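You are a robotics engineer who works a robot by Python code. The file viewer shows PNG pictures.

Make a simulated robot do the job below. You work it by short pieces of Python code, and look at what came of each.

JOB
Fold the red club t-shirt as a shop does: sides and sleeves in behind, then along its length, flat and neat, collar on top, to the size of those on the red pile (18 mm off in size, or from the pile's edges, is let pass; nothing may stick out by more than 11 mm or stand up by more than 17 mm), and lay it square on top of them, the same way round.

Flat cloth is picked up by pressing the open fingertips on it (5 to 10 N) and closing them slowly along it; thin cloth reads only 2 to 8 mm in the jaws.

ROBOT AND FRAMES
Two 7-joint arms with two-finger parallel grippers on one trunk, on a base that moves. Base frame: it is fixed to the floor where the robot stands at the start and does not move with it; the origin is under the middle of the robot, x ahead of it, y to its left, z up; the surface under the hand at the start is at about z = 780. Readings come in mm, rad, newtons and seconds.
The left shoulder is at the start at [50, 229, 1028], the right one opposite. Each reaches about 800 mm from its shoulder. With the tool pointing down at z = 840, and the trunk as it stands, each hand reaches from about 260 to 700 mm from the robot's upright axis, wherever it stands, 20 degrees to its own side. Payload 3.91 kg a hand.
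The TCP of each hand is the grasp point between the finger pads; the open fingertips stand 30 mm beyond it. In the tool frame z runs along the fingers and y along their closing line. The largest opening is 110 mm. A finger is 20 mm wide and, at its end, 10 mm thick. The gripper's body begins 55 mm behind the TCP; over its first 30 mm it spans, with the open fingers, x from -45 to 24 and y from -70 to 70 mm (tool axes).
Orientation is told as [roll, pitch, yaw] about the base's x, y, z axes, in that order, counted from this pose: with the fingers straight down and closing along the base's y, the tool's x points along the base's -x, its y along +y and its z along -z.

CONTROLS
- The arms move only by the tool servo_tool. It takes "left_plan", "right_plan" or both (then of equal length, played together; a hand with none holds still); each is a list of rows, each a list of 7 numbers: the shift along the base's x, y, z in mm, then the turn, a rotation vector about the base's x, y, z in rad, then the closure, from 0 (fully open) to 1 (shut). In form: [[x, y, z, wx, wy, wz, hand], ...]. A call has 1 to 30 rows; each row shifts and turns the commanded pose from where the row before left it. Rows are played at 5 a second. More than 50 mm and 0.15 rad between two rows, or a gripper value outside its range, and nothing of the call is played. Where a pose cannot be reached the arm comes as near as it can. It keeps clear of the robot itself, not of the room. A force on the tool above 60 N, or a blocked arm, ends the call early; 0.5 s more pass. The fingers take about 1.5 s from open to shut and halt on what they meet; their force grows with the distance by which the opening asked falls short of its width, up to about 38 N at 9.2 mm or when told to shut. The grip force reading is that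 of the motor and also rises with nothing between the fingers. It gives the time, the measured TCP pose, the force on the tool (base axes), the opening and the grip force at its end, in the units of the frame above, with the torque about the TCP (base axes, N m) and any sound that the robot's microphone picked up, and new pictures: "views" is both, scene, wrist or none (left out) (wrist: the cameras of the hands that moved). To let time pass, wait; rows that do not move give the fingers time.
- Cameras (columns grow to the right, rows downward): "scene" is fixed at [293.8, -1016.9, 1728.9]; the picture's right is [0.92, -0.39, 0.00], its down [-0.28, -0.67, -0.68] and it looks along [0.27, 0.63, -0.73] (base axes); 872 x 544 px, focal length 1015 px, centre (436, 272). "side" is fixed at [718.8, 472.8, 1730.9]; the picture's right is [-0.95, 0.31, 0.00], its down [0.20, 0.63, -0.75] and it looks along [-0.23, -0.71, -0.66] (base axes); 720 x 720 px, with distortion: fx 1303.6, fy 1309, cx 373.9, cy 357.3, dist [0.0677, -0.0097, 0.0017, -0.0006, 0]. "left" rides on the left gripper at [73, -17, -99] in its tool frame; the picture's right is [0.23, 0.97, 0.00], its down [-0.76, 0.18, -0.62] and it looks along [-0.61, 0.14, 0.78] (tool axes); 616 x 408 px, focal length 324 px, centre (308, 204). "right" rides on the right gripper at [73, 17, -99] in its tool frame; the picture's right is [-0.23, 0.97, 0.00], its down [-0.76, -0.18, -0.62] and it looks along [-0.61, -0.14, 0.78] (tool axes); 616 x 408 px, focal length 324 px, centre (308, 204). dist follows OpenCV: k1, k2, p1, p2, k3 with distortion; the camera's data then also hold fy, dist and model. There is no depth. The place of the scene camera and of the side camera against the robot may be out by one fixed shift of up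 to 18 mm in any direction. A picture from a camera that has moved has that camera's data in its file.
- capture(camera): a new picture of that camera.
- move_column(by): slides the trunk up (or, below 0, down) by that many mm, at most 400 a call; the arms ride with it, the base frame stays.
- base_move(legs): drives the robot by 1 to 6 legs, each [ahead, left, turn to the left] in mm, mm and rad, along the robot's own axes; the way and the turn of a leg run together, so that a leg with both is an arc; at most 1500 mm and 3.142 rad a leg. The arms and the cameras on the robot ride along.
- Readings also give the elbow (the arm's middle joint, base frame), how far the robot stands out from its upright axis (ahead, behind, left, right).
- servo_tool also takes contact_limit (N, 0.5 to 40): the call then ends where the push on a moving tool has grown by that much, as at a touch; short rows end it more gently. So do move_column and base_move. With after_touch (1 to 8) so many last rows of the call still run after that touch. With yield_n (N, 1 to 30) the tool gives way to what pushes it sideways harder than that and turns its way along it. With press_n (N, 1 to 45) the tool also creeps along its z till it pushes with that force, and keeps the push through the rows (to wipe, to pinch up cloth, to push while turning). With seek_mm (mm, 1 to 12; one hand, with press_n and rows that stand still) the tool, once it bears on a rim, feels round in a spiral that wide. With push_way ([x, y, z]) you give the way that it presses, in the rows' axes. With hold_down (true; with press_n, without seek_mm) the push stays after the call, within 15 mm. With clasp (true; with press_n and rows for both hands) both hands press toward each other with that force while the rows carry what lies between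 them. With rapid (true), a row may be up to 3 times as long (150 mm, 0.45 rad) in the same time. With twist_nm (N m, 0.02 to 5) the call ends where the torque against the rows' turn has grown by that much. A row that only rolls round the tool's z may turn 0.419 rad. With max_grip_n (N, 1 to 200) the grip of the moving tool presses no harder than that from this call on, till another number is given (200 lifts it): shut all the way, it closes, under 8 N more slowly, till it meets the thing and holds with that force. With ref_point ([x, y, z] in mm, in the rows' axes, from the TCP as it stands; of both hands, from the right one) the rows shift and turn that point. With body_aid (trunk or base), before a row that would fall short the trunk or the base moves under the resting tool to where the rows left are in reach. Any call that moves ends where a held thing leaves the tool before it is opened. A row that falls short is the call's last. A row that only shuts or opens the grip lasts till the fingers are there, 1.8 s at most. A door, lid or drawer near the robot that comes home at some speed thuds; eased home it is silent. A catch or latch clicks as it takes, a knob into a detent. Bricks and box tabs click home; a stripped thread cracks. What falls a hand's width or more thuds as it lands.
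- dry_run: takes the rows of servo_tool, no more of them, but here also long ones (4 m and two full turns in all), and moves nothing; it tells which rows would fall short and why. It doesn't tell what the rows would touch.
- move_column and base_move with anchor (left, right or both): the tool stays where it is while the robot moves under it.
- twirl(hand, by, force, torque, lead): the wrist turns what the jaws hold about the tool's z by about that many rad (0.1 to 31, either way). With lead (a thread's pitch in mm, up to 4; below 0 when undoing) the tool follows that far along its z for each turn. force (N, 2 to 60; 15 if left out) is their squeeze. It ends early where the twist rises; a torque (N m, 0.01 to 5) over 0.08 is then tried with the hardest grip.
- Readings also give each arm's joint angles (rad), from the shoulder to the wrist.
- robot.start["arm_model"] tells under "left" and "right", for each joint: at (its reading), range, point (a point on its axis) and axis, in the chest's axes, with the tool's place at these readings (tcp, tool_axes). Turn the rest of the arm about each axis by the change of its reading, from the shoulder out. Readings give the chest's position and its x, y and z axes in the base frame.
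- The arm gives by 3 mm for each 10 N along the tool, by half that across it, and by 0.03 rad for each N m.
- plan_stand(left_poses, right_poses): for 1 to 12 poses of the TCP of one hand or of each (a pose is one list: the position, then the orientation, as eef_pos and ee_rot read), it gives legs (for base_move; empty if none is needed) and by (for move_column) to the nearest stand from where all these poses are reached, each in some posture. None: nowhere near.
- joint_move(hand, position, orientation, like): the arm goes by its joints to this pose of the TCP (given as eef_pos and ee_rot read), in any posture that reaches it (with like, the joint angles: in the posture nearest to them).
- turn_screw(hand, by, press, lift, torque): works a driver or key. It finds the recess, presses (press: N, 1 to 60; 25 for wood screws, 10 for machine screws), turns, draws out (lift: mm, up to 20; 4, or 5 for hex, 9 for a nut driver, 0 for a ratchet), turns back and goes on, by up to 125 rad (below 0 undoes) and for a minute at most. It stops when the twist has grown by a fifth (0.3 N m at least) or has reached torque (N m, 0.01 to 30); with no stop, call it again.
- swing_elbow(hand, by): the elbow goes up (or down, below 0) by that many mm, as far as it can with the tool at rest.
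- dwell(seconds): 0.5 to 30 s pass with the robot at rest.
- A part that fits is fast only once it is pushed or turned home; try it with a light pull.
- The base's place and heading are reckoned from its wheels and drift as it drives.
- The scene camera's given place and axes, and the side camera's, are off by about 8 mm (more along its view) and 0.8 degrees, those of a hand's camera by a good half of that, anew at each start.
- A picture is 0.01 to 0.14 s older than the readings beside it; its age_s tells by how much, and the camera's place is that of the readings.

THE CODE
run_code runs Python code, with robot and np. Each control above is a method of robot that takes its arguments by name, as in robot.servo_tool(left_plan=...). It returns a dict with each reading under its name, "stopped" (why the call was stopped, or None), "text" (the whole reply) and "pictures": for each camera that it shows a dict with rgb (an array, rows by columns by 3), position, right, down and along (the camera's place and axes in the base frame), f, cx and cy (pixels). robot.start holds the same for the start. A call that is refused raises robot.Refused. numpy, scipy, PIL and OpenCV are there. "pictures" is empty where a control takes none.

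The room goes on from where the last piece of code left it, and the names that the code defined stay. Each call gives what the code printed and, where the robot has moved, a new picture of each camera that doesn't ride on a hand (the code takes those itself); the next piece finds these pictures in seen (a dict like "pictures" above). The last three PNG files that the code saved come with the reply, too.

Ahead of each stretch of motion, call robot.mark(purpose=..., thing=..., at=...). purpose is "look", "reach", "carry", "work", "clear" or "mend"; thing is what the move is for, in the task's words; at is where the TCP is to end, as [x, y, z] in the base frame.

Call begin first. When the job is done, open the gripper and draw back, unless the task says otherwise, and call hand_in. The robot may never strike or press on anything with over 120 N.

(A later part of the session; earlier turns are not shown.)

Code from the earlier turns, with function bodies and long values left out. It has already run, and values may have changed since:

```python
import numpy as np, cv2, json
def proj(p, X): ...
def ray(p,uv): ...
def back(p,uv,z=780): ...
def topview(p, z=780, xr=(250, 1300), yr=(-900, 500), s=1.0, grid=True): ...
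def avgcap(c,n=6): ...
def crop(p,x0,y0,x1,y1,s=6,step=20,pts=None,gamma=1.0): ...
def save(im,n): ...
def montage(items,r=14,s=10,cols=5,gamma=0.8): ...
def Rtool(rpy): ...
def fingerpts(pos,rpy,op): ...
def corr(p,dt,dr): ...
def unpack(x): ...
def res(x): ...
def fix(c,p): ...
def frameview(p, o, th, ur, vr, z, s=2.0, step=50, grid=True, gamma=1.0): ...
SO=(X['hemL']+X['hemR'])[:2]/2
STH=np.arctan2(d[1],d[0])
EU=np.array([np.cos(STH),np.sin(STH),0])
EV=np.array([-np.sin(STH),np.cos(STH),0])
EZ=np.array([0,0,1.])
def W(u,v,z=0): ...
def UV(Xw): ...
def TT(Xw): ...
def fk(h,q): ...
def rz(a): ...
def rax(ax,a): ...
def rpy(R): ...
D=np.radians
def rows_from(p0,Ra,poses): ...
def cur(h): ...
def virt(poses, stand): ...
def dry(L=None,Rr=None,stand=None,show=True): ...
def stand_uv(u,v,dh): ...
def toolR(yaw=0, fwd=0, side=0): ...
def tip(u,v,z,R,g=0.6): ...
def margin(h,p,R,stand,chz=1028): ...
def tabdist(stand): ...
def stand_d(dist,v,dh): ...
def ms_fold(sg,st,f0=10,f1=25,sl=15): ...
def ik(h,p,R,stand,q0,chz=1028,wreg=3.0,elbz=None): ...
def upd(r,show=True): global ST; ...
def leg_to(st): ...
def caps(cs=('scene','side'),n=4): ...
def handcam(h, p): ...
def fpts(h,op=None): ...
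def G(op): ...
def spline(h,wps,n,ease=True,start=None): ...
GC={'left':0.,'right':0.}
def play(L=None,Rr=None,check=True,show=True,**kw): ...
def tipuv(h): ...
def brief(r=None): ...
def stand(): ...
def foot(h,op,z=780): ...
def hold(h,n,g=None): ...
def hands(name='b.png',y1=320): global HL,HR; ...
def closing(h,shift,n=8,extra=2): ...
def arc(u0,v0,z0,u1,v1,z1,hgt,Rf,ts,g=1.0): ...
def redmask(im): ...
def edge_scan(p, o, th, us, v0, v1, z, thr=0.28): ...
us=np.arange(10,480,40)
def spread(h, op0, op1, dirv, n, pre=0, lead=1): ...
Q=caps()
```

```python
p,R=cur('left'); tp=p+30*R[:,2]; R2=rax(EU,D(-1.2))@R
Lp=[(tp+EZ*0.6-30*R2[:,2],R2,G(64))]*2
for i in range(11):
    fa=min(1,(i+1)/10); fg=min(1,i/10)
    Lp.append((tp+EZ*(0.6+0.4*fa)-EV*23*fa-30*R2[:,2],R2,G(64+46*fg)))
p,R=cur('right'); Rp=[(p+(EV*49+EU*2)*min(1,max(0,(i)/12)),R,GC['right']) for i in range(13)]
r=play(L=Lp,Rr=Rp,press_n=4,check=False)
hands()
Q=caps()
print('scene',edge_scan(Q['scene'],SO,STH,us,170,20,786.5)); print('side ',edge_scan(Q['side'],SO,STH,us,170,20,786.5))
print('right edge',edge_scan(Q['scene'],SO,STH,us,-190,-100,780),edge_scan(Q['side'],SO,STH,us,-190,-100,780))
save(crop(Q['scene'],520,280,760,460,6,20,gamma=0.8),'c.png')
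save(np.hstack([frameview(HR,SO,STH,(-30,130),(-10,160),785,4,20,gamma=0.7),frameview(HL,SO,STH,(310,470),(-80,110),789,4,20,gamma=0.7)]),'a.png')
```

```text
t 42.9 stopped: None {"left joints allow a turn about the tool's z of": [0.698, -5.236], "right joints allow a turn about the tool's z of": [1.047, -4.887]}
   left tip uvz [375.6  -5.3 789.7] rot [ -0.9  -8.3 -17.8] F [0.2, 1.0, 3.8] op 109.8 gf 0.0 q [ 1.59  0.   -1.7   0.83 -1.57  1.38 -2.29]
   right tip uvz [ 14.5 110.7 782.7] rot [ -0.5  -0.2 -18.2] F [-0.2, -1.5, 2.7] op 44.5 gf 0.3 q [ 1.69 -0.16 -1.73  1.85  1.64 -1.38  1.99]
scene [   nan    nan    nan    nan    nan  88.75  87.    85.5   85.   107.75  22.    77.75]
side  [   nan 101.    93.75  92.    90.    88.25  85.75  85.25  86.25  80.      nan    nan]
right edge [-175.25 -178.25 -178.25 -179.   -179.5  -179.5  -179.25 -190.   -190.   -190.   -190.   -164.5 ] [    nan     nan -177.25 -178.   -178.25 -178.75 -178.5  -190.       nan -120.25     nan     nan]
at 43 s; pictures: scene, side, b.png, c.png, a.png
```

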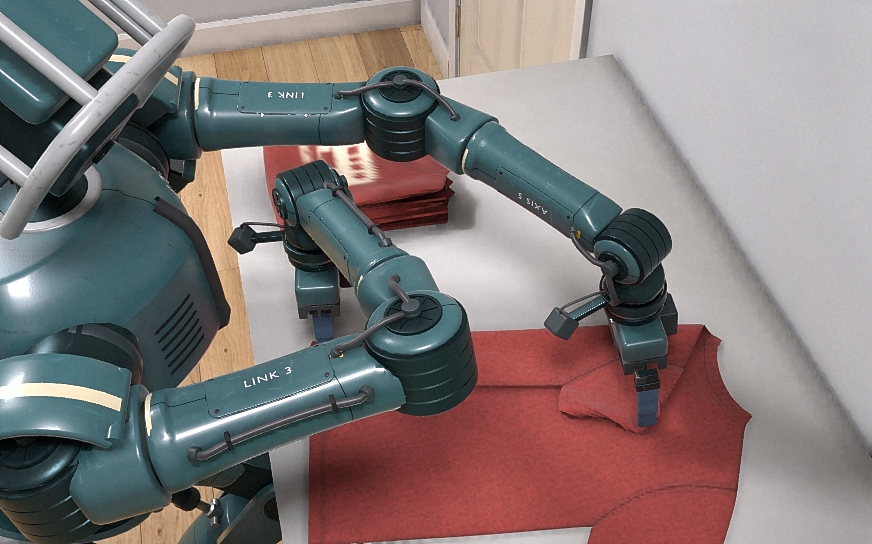

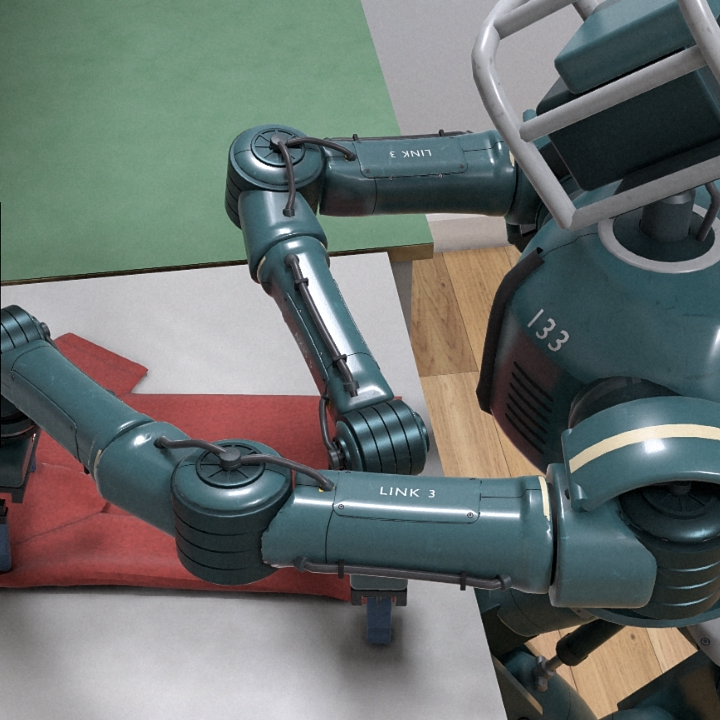

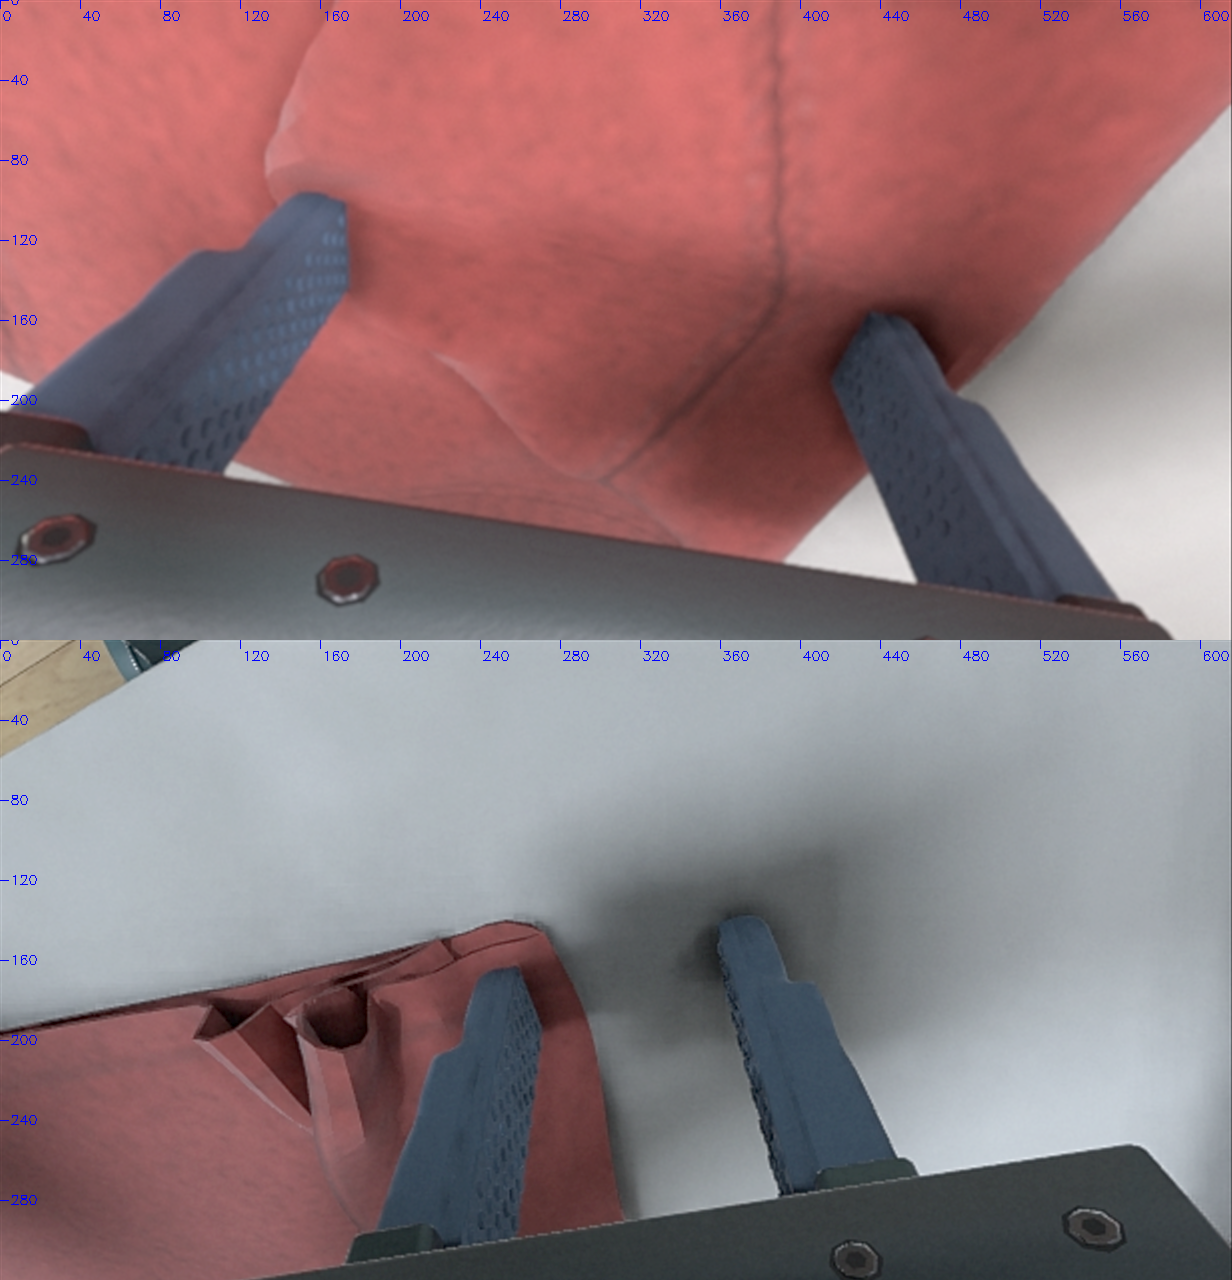

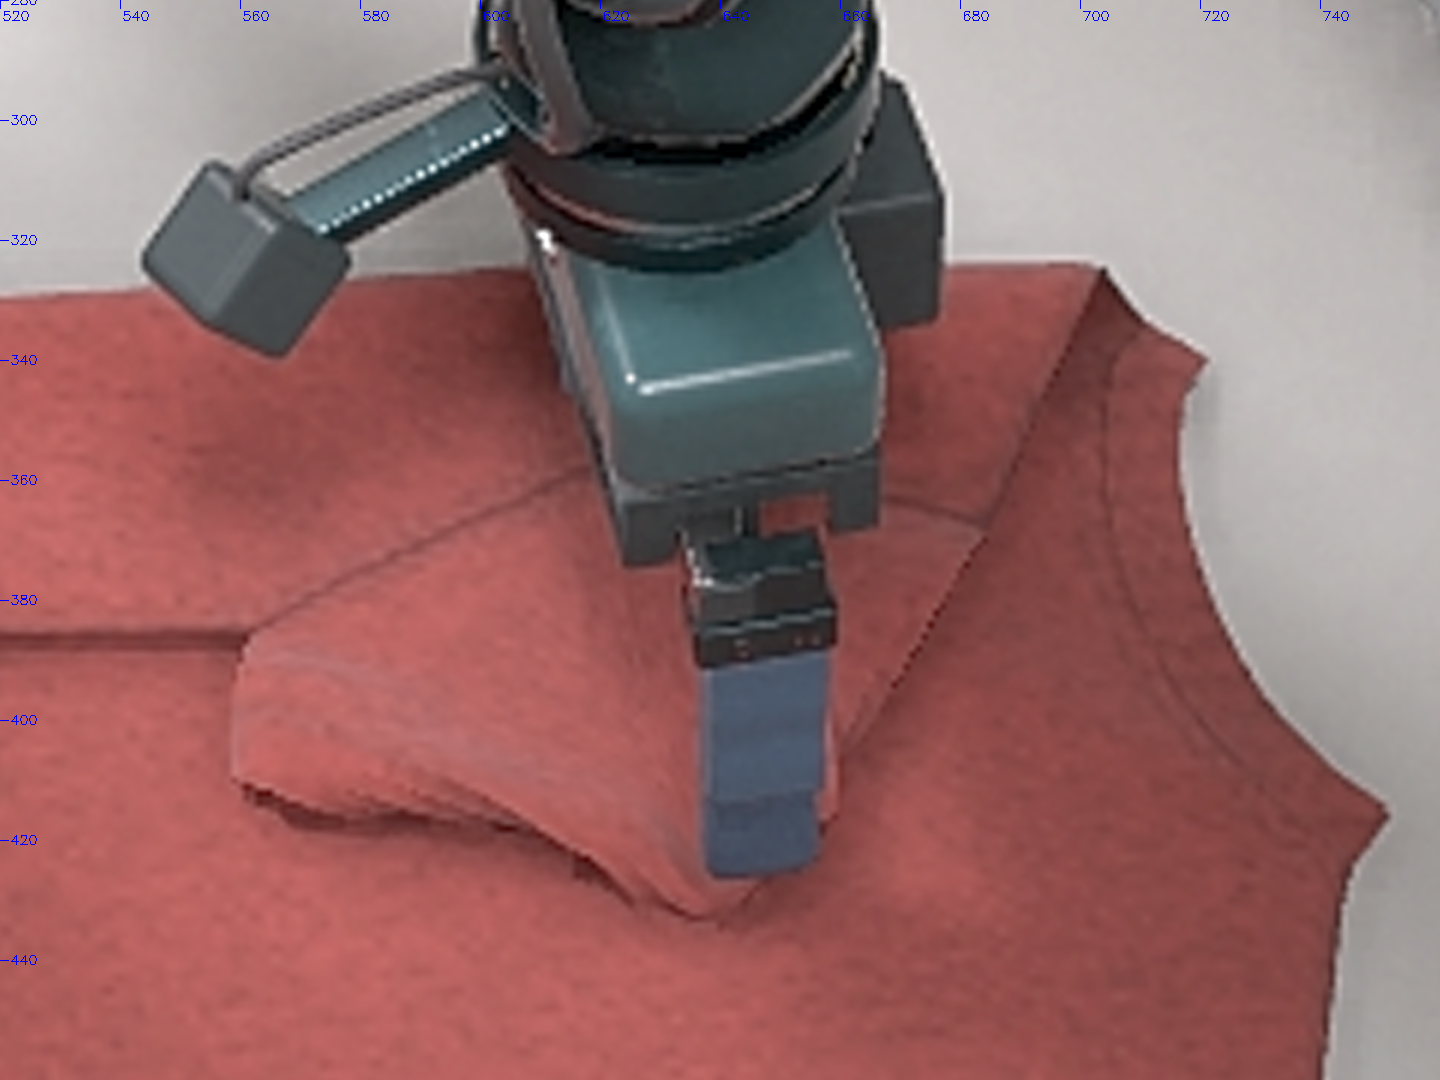

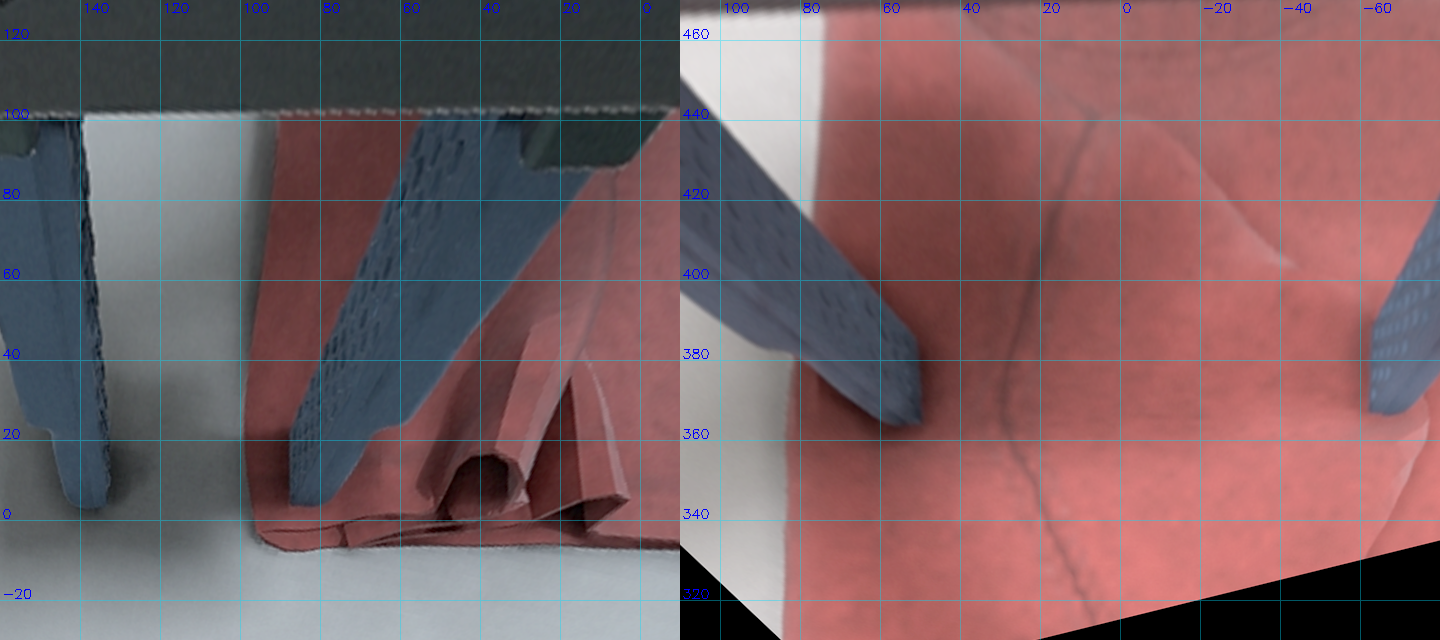

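```python
brief()
robot.mark(purpose='mend',thing='folded left edge of the red t-shirt',at=[float(x) for x in W(376,15,822)])
p,R=cur('left'); tp=p+30*R[:,2]; piv=tp+R[:,1]*60
Rt=rax(EU,D(-3.5)); R2=Rt@R; p2=piv+Rt@(p-piv)
Lp=[(p2,R2,GC['left'])]*2+[(p2+(EV*21+EU*1)*(i+1)/7,R2,GC['left']) for i in range(7)]
p,R=cur('right'); Rp=[(p,R,GC['right'])]*5+[(p+EV*8*(i+1)/4,R,GC['right']) for i in range(4)]
r=play(L=Lp,Rr=Rp,press_n=5,check=False)
hands()
Q=caps()
print(us)
print('scene',edge_scan(Q['scene'],SO,STH,us,170,20,786.5)); print('side ',edge_scan(Q['side'],SO,STH,us,170,20,786.5))
print('right edge',edge_scan(Q['scene'],SO,STH,us,-190,-100,780),edge_scan(Q['side'],SO,STH,us,-190,-100,780))
save(np.hstack([frameview(Q['scene'],SO,STH,(-30,530),(-120,160),786,2.3,20),frameview(Q['side'],SO,STH,(-30,530),(-120,160),786,2.3,20)]),'a.png')
```

```text
left tip uvz [375.6  -5.3 789.7] rot [ -0.9  -8.3 -17.8] F [0.2, 1.0, 3.8] op 109.8 gf 0.0 q [ 1.59  0.   -1.7   0.83 -1.57  1.38 -2.29]
   right tip uvz [ 14.5 110.7 782.7] rot [ -0.5  -0.2 -18.2] F [-0.2, -1.5, 2.7] op 44.5 gf 0.3 q [ 1.69 -0.16 -1.73  1.85  1.64 -1.38  1.99]
t 45.2 stopped: None {"left joints allow a turn about the tool's z of": [0.698, -5.236], "right joints allow a turn about the tool's z of": [1.047, -4.887]}
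   left tip uvz [376.6  13.3 793. ] rot [ -4.5  -8.  -17.4] F [-1.1, -1.9, 6.2] op 109.4 gf 0.0 q [ 1.58  0.1  -1.67  0.92 -1.55  1.35 -2.3 ]
   right tip uvz [ 14.4 118.1 782.3] rot [ -0.5  -0.2 -18.1] F [-0.1, -2.0, 4.8] op 44.8 gf 0.8 q [ 1.68 -0.18 -1.72  1.82  1.64 -1.39  1.99]
[ 10  50  90 130 170 210 250 290 330 370 410 450]
scene [   nan    nan    nan    nan    nan 103.25 103.25 103.   103.    63.25  56.5   96.5 ]
side  [   nan 110.      nan    nan    nan 103.5  103.5  103.75 104.25  61.75    nan    nan]
right edge [-175.25 -177.75 -176.75 -176.5  -175.5  -174.25 -173.25 -172.5  -190.   -190.   -190.   -161.  ] [    nan     nan -190.   -175.   -174.   -173.   -172.25 -171.25 -190.       nan     nan     nan]
at 45 s; pictures: scene, side, b.png, a.png
```

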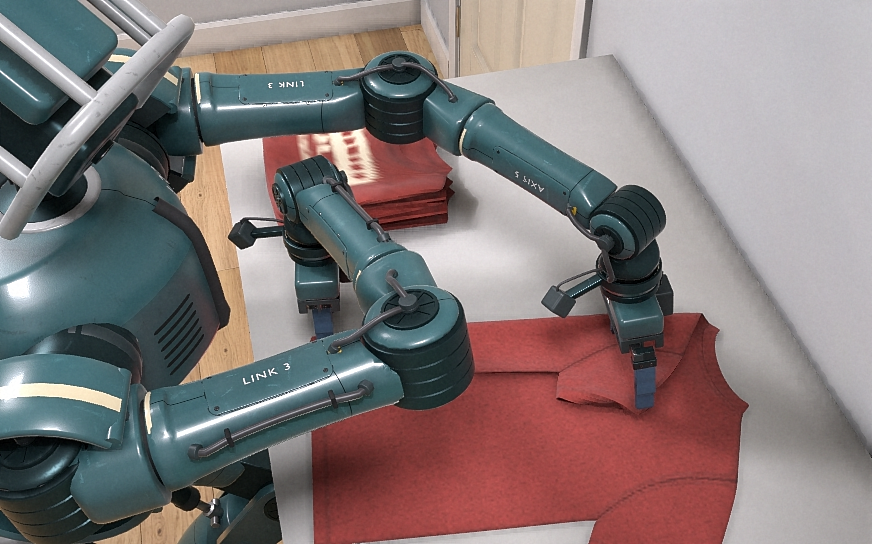

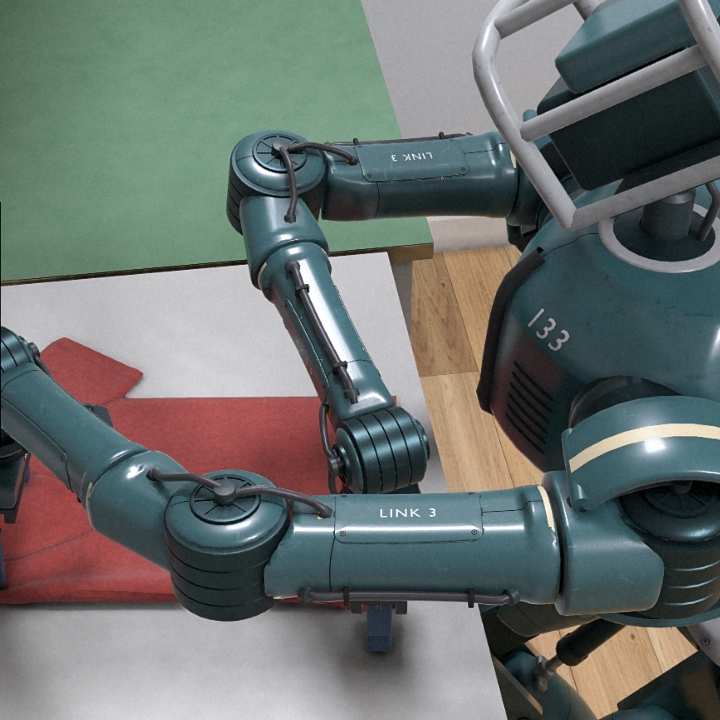

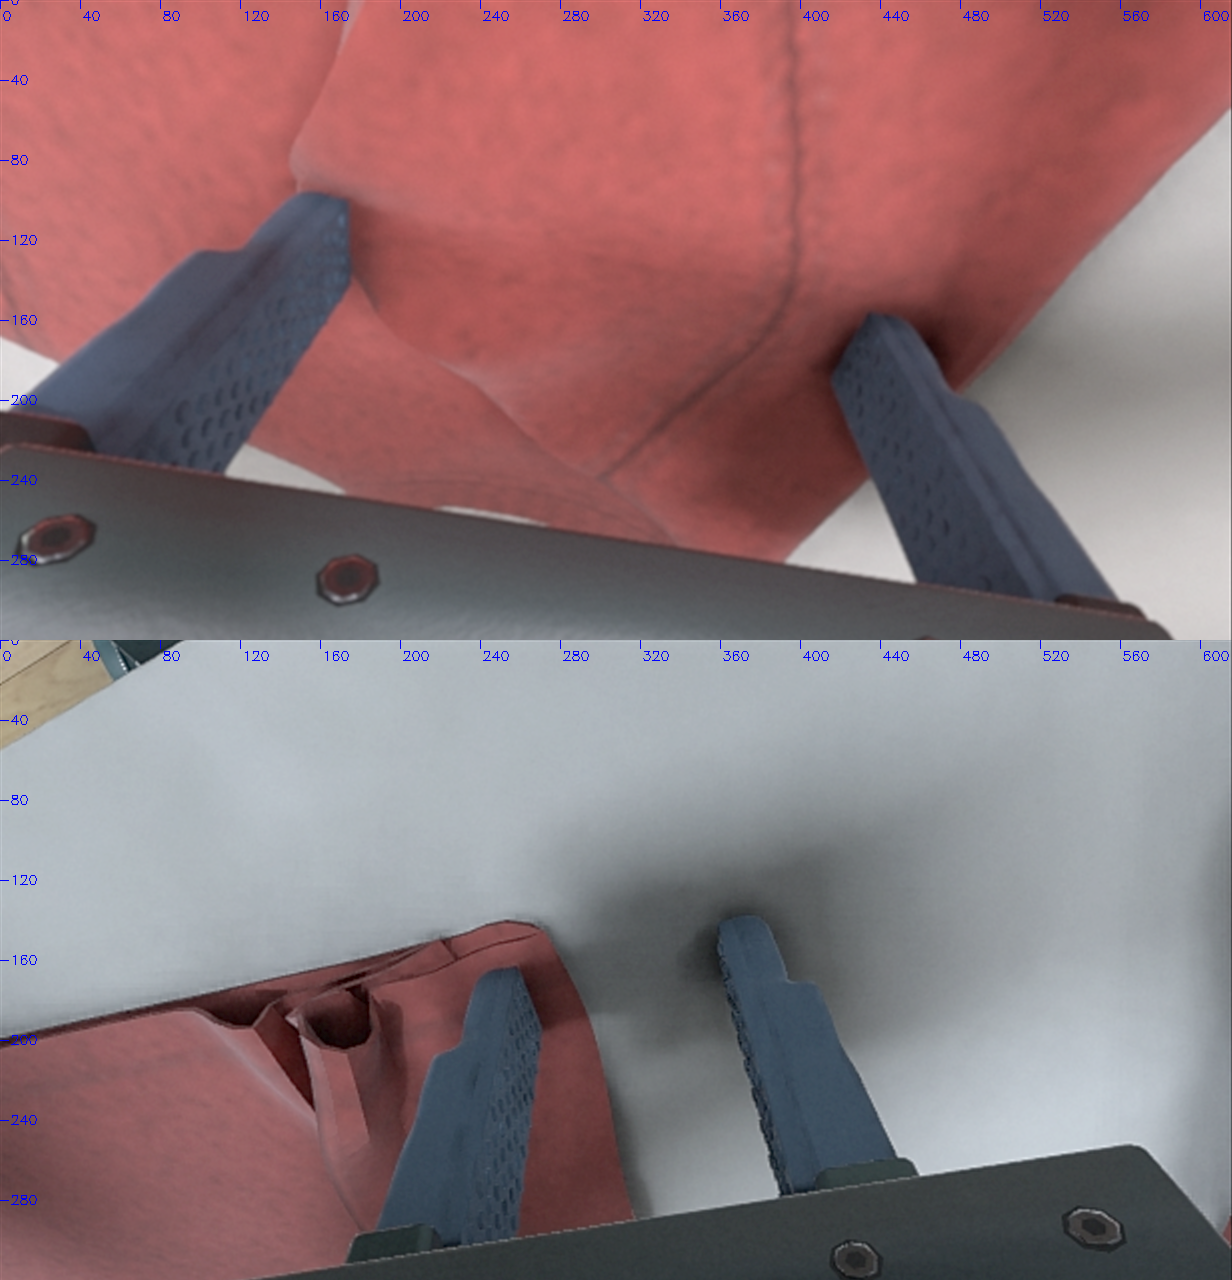

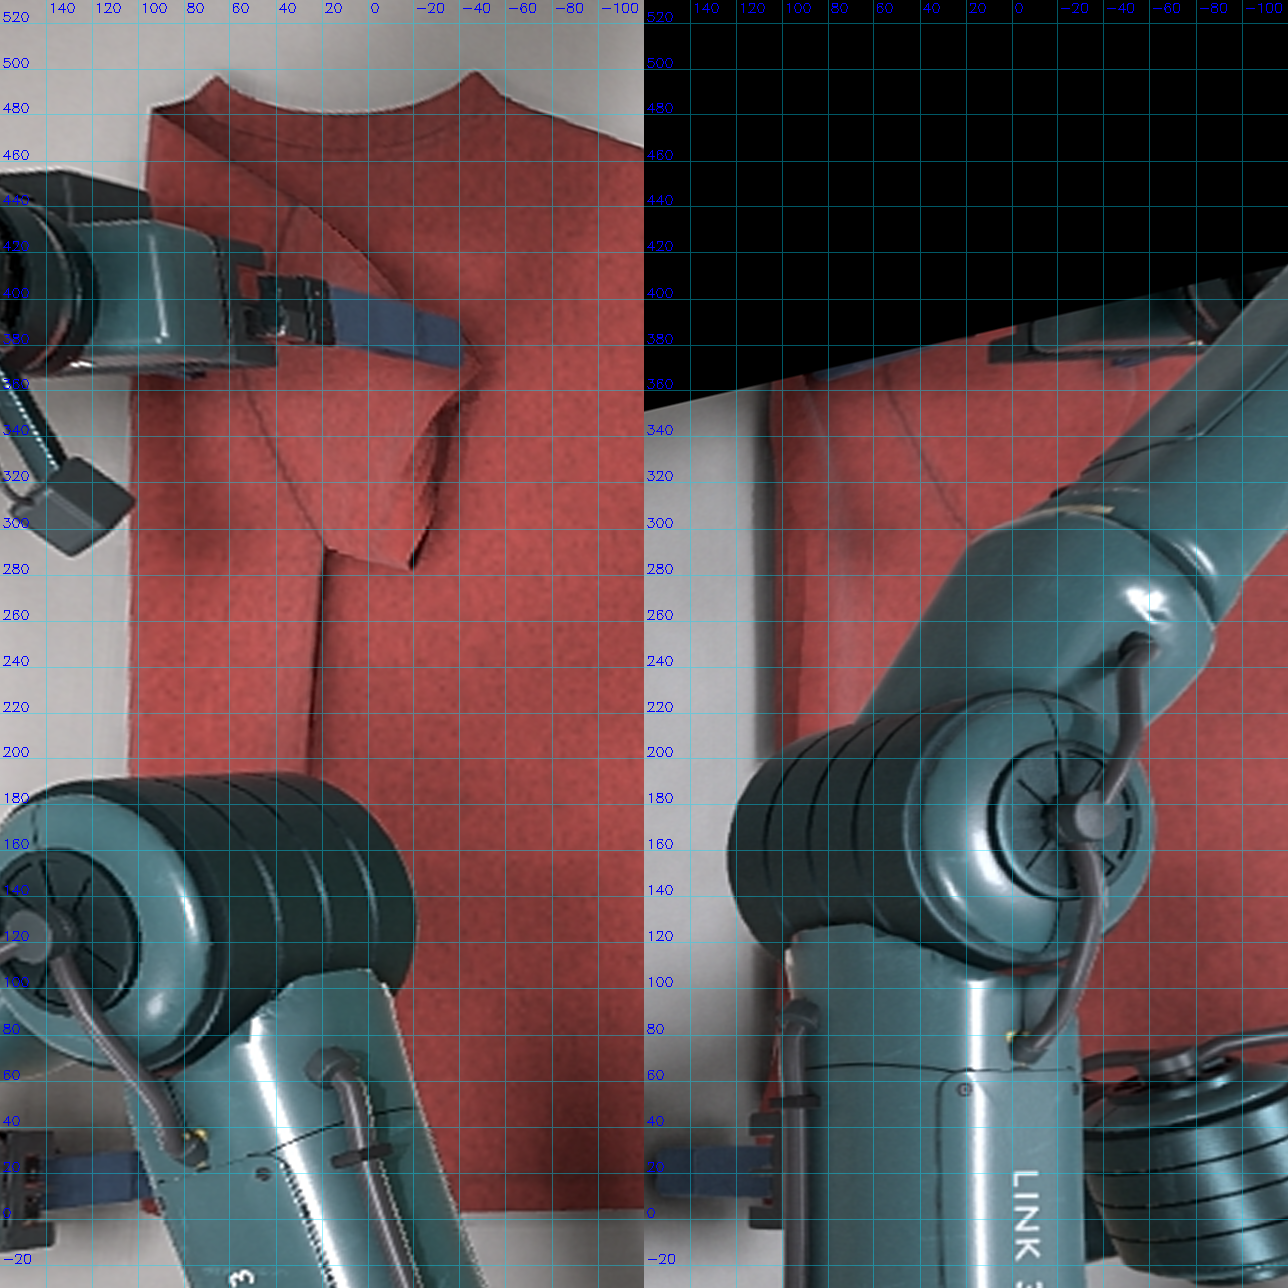

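```python
robot.mark(purpose='mend',thing='hem corner of the red t-shirt',at=[float(x) for x in W(16,86,813)])
Lp=spline('left',[tip(372,16,830,toolR(0,8,-3),G(100)),tip(300,150,900,toolR(0,0,0),G(31))],11)
Rp=[tip(14.4,118,790,toolR(0),G(44)),tip(14.4,115,799,toolR(0),G(40)),tip(15,108,804,toolR(0,0,-1),G(28)),tip(15,100,805,toolR(0,0,-2),G(14)),tip(16,93,804,toolR(0,0,-3),1),tip(16,88,801,toolR(0,0,-3),1),tip(16,86,797,toolR(0,0,-3),1),tip(16,86,793,toolR(0,0,-3),1),tip(16,86,789,toolR(0,0,-3),1),tip(16,86,785.5,toolR(0,0,-3),1),tip(16,86,784,toolR(0,0,-3),1)]
r=play(L=Lp,Rr=Rp)
r=play(Rr=hold('right',4),press_n=5,check=False)
hands()
```

```text
t 47.8 stopped: None {"left joints allow a turn about the tool's z of": [0.698, -5.585], "right joints allow a turn about the tool's z of": [1.047, -4.887]}
   left tip uvz [299.9 152.1 896.4] rot [ -0.2  -0.3 -17.9] F [0.0, 0.0, -0.3] op 31.0 gf 0.1 q [ 1.77  0.54 -1.6   1.39 -1.42  1.67 -2.28]
   right tip uvz [ 15.9  87.7 783.3] rot [ -2.6   0.3 -18.2] F [-0.4, -0.7, 4.4] op 0.0 gf 26.4 q [ 1.69 -0.11 -1.73  1.9   1.65 -1.41  1.99]
t 48.8 stopped: None {'left_mean force': [0.18, 0.03, -0.29], 'right_mean force': [-0.51, -0.79, 4.73], "right joints allow a turn about the tool's z of": [1.047, -4.887]}
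   left tip uvz [300.2 151.8 896.4] rot [ -0.1  -0.2 -17.9] F [0.0, 0.1, -0.4] op 31.0 gf 0.0 q [ 1.77  0.53 -1.6   1.38 -1.42  1.67 -2.28]
   right tip uvz [ 15.8  87.8 783.3] rot [ -2.6   0.3 -18.2] F [-0.5, -0.8, 5.2] op 0.0 gf 27.4 q [ 1.69 -0.11 -1.73  1.9   1.65 -1.41  1.99]
at 49 s; pictures: scene, side, b.png
```

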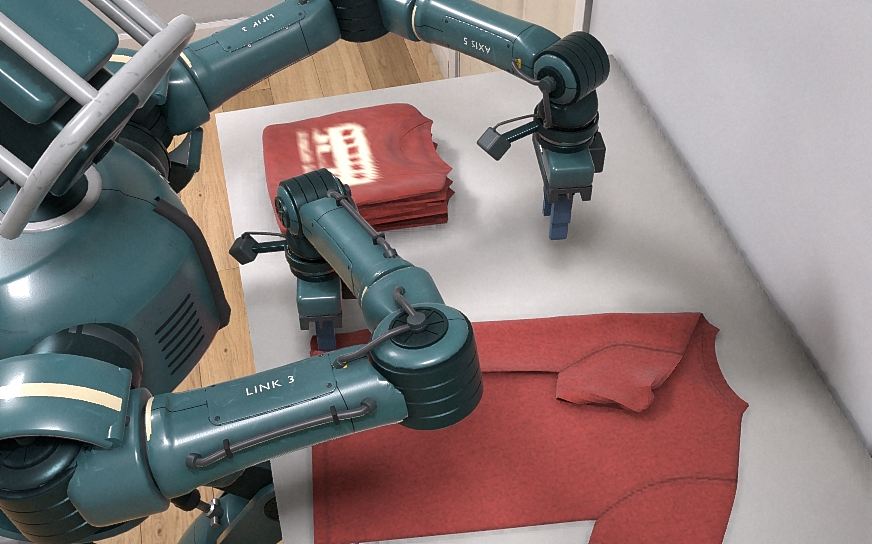

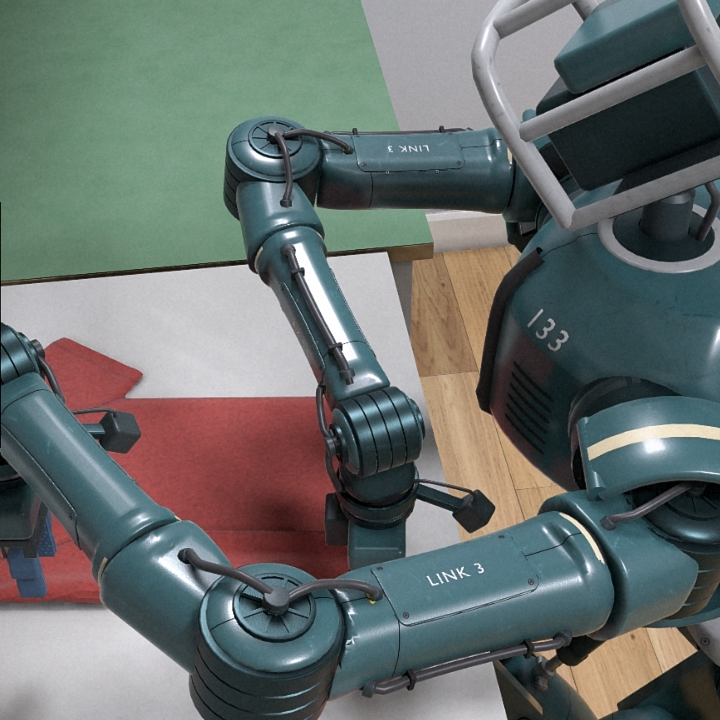

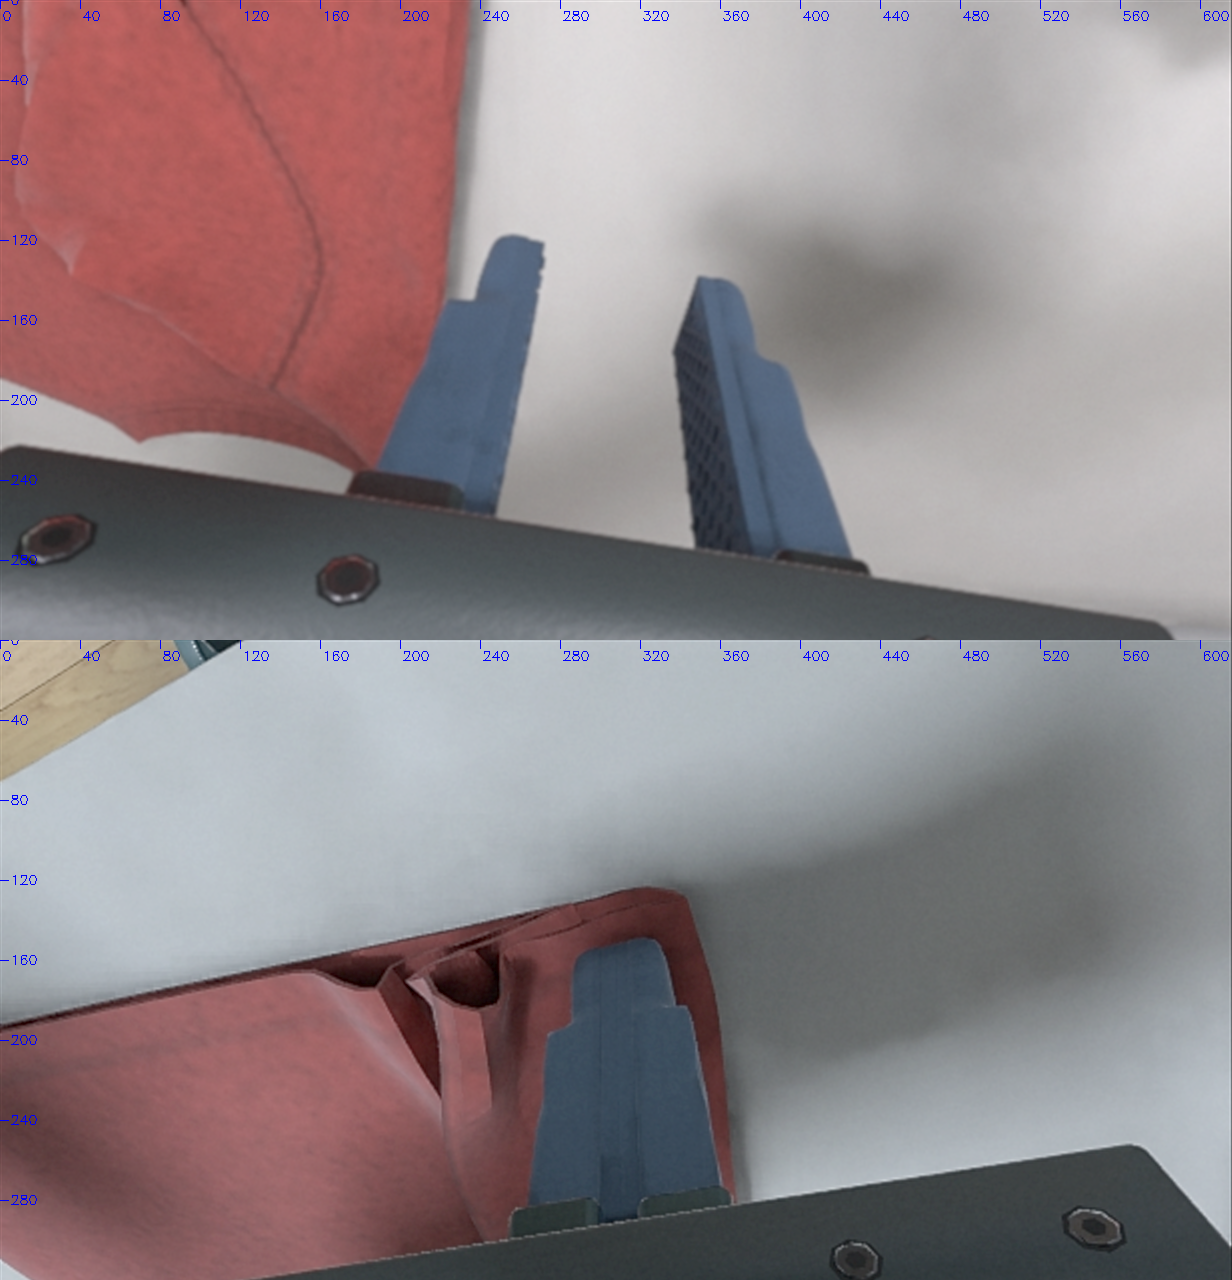

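```python
def skim(h,sgn,op0,op1,n,tilt0,tilt1,axis,lead=1):
    # pin finger is the one on the tool's sgn*y side; tilt (deg) about `axis` changes from tilt0 to tilt1
    p,R=cur(h); pin=p+30*R[:,2]+sgn*R[:,1]*(op0/2+5); out=[]
    for i in range(n+lead):
        fa=min(1,(i+0.5+0.5*(i==n+lead-1))/n); fg=min(1,max(0,(i+1-lead)/n))
        Ri=rax(axis,D((tilt1-tilt0)*fa))@R; w=op0+(op1-op0)*fa
        out.append((pin-sgn*Ri[:,1]*(w/2+5)-30*Ri[:,2],Ri,G(op0+(op1-op0)*fg)))
    return out
r=play(Rr=skim('right',1,0,104,16,-2.6,-0.8,EU),press_n=6,check=False)
hands()
save(frameview(HR,SO,STH,(-30,130),(-60,130),785,5,20,gamma=0.7),'a.png')
```

```text
t 52.6 stopped: None {"right joints allow a turn about the tool's z of": [1.047, -4.887]}
   left tip uvz [300.3 151.9 896.3] rot [ -0.2  -0.2 -17.9] F [0.2, 0.0, -0.3] op 31.0 gf 0.0 q [ 1.77  0.53 -1.6   1.38 -1.42  1.67 -2.28]
   right tip uvz [ 15.9  35.6 782.3] rot [ -1.    0.1 -18.3] F [0.8, 1.3, 2.9] op 104.3 gf 0.0 q [ 1.69  0.07 -1.74  2.1   1.6  -1.38  2.01]
at 53 s; pictures: scene, side, b.png, a.png
```

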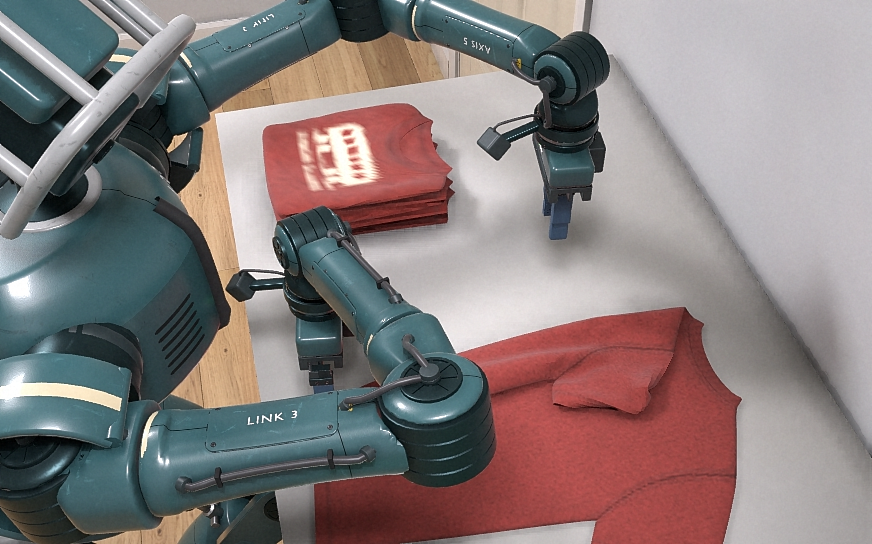

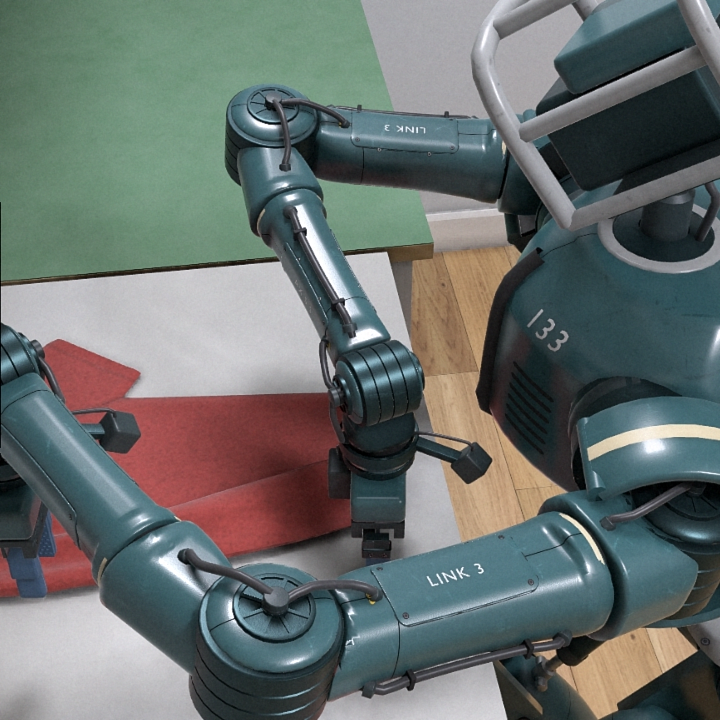

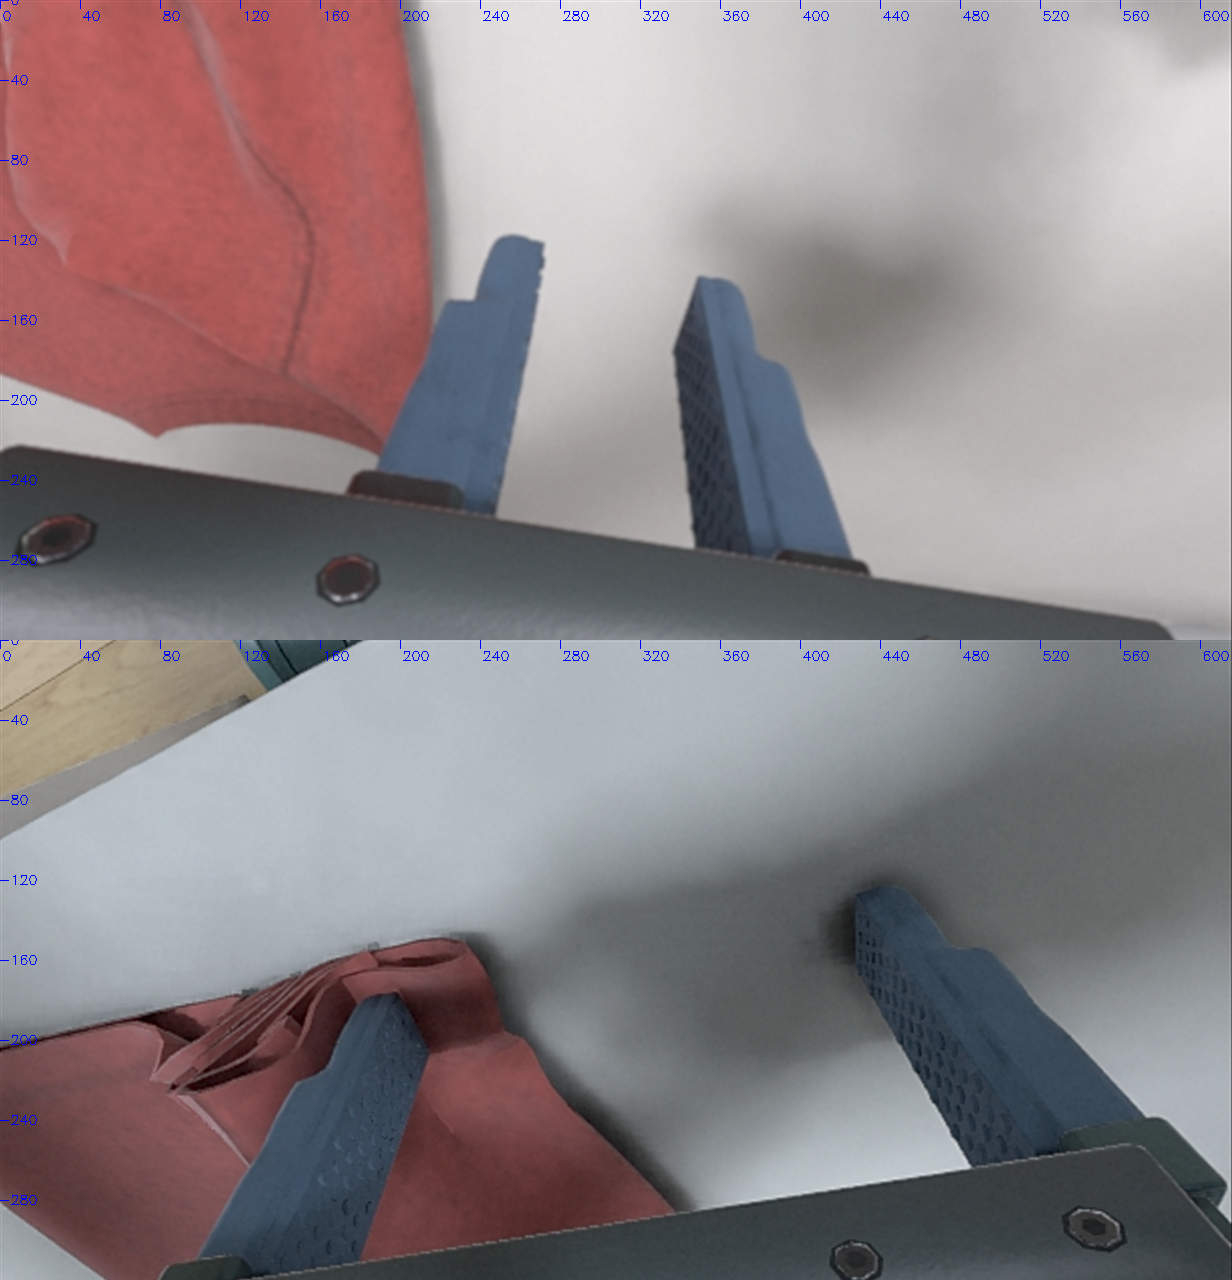

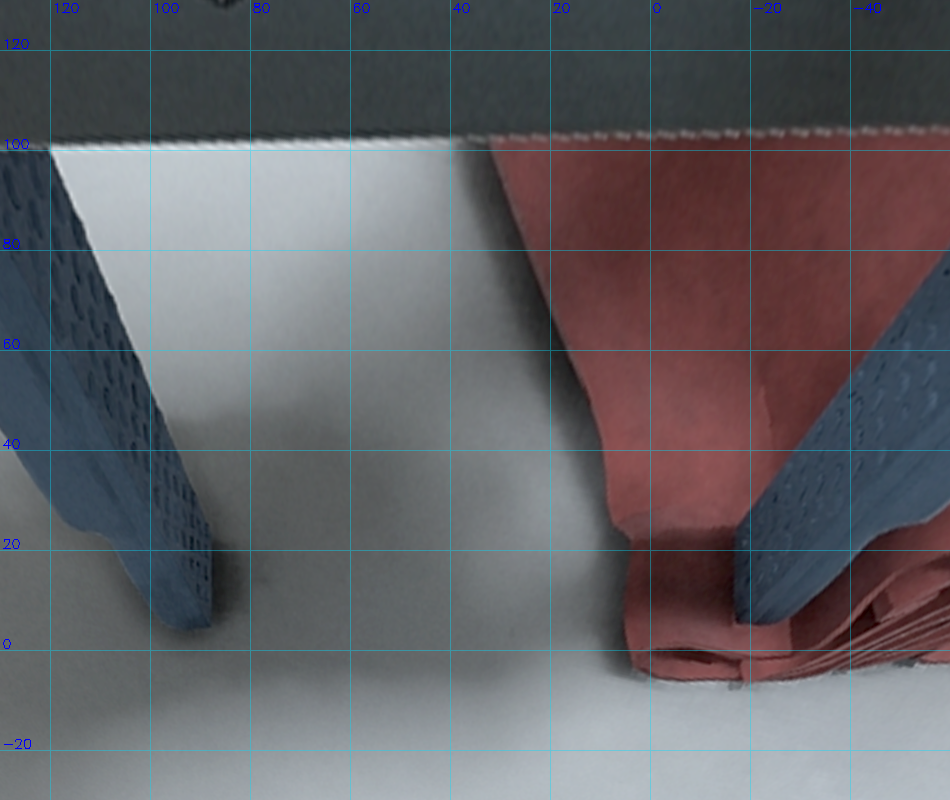

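```python
robot.mark(purpose='mend',thing='hem corner of the red t-shirt',at=[float(x) for x in W(14,110,813)])
p,R=cur('right'); f0=UV(p+30*R[:,2]-R[:,1]*(52+5)); print(f0)
Rp=[]; n=16
for i in range(n):
    t=(i+1)/n; w=104+(44-104)*t; Ri=toolR(0,0,-1+2.2*min(1,(i+1)/2))
    f=W(f0[0]-2*t,f0[1]+108*t,f0[2])
    Rp.append((f+Ri[:,1]*(w/2+5)-30*Ri[:,2],Ri,G(w)))
r=play(Rr=Rp,press_n=5,check=False)
hands()
Q=caps()
print('scene',edge_scan(Q['scene'],SO,STH,us,170,20,786.5)); print('side ',edge_scan(Q['side'],SO,STH,us,170,20,786.5))
print('right edge',edge_scan(Q['scene'],SO,STH,us,-190,-100,780),edge_scan(Q['side'],SO,STH,us,-190,-100,780))
save(frameview(HR,SO,STH,(-30,130),(-40,150),785,5,20,gamma=0.7),'a.png')
```

```text
[ 15.86 -21.44 783.27]
t 56.4 stopped: None {"right joints allow a turn about the tool's z of": [1.047, -4.887]}
   left tip uvz [300.2 151.8 896.5] rot [ -0.1  -0.2 -17.9] F [0.2, 0.1, -0.2] op 31.0 gf 0.0 q [ 1.77  0.53 -1.6   1.38 -1.42  1.67 -2.28]
   right tip uvz [ 14.4 113.3 784.2] rot [  0.9   0.1 -18.2] F [-0.7, -2.1, 5.8] op 44.2 gf 1.2 q [ 1.66 -0.15 -1.7   1.86  1.61 -1.39  2.  ]
scene [ 80.5  105.      nan    nan    nan  90.25  90.75  94.5   98.5  101.5  100.75 102.25]
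side  [  nan 66.25 66.25 56.25 43.     nan   nan 94.5  75.25 79.5    nan   nan]
right edge [-173.   -173.75 -174.25 -174.25 -173.75 -173.   -172.   -190.   -190.   -190.   -190.   -152.75] [    nan     nan -190.   -173.25 -172.75 -172.   -170.75 -190.   -190.       nan     nan     nan]
at 56 s; pictures: scene, side, b.png, a.png
```

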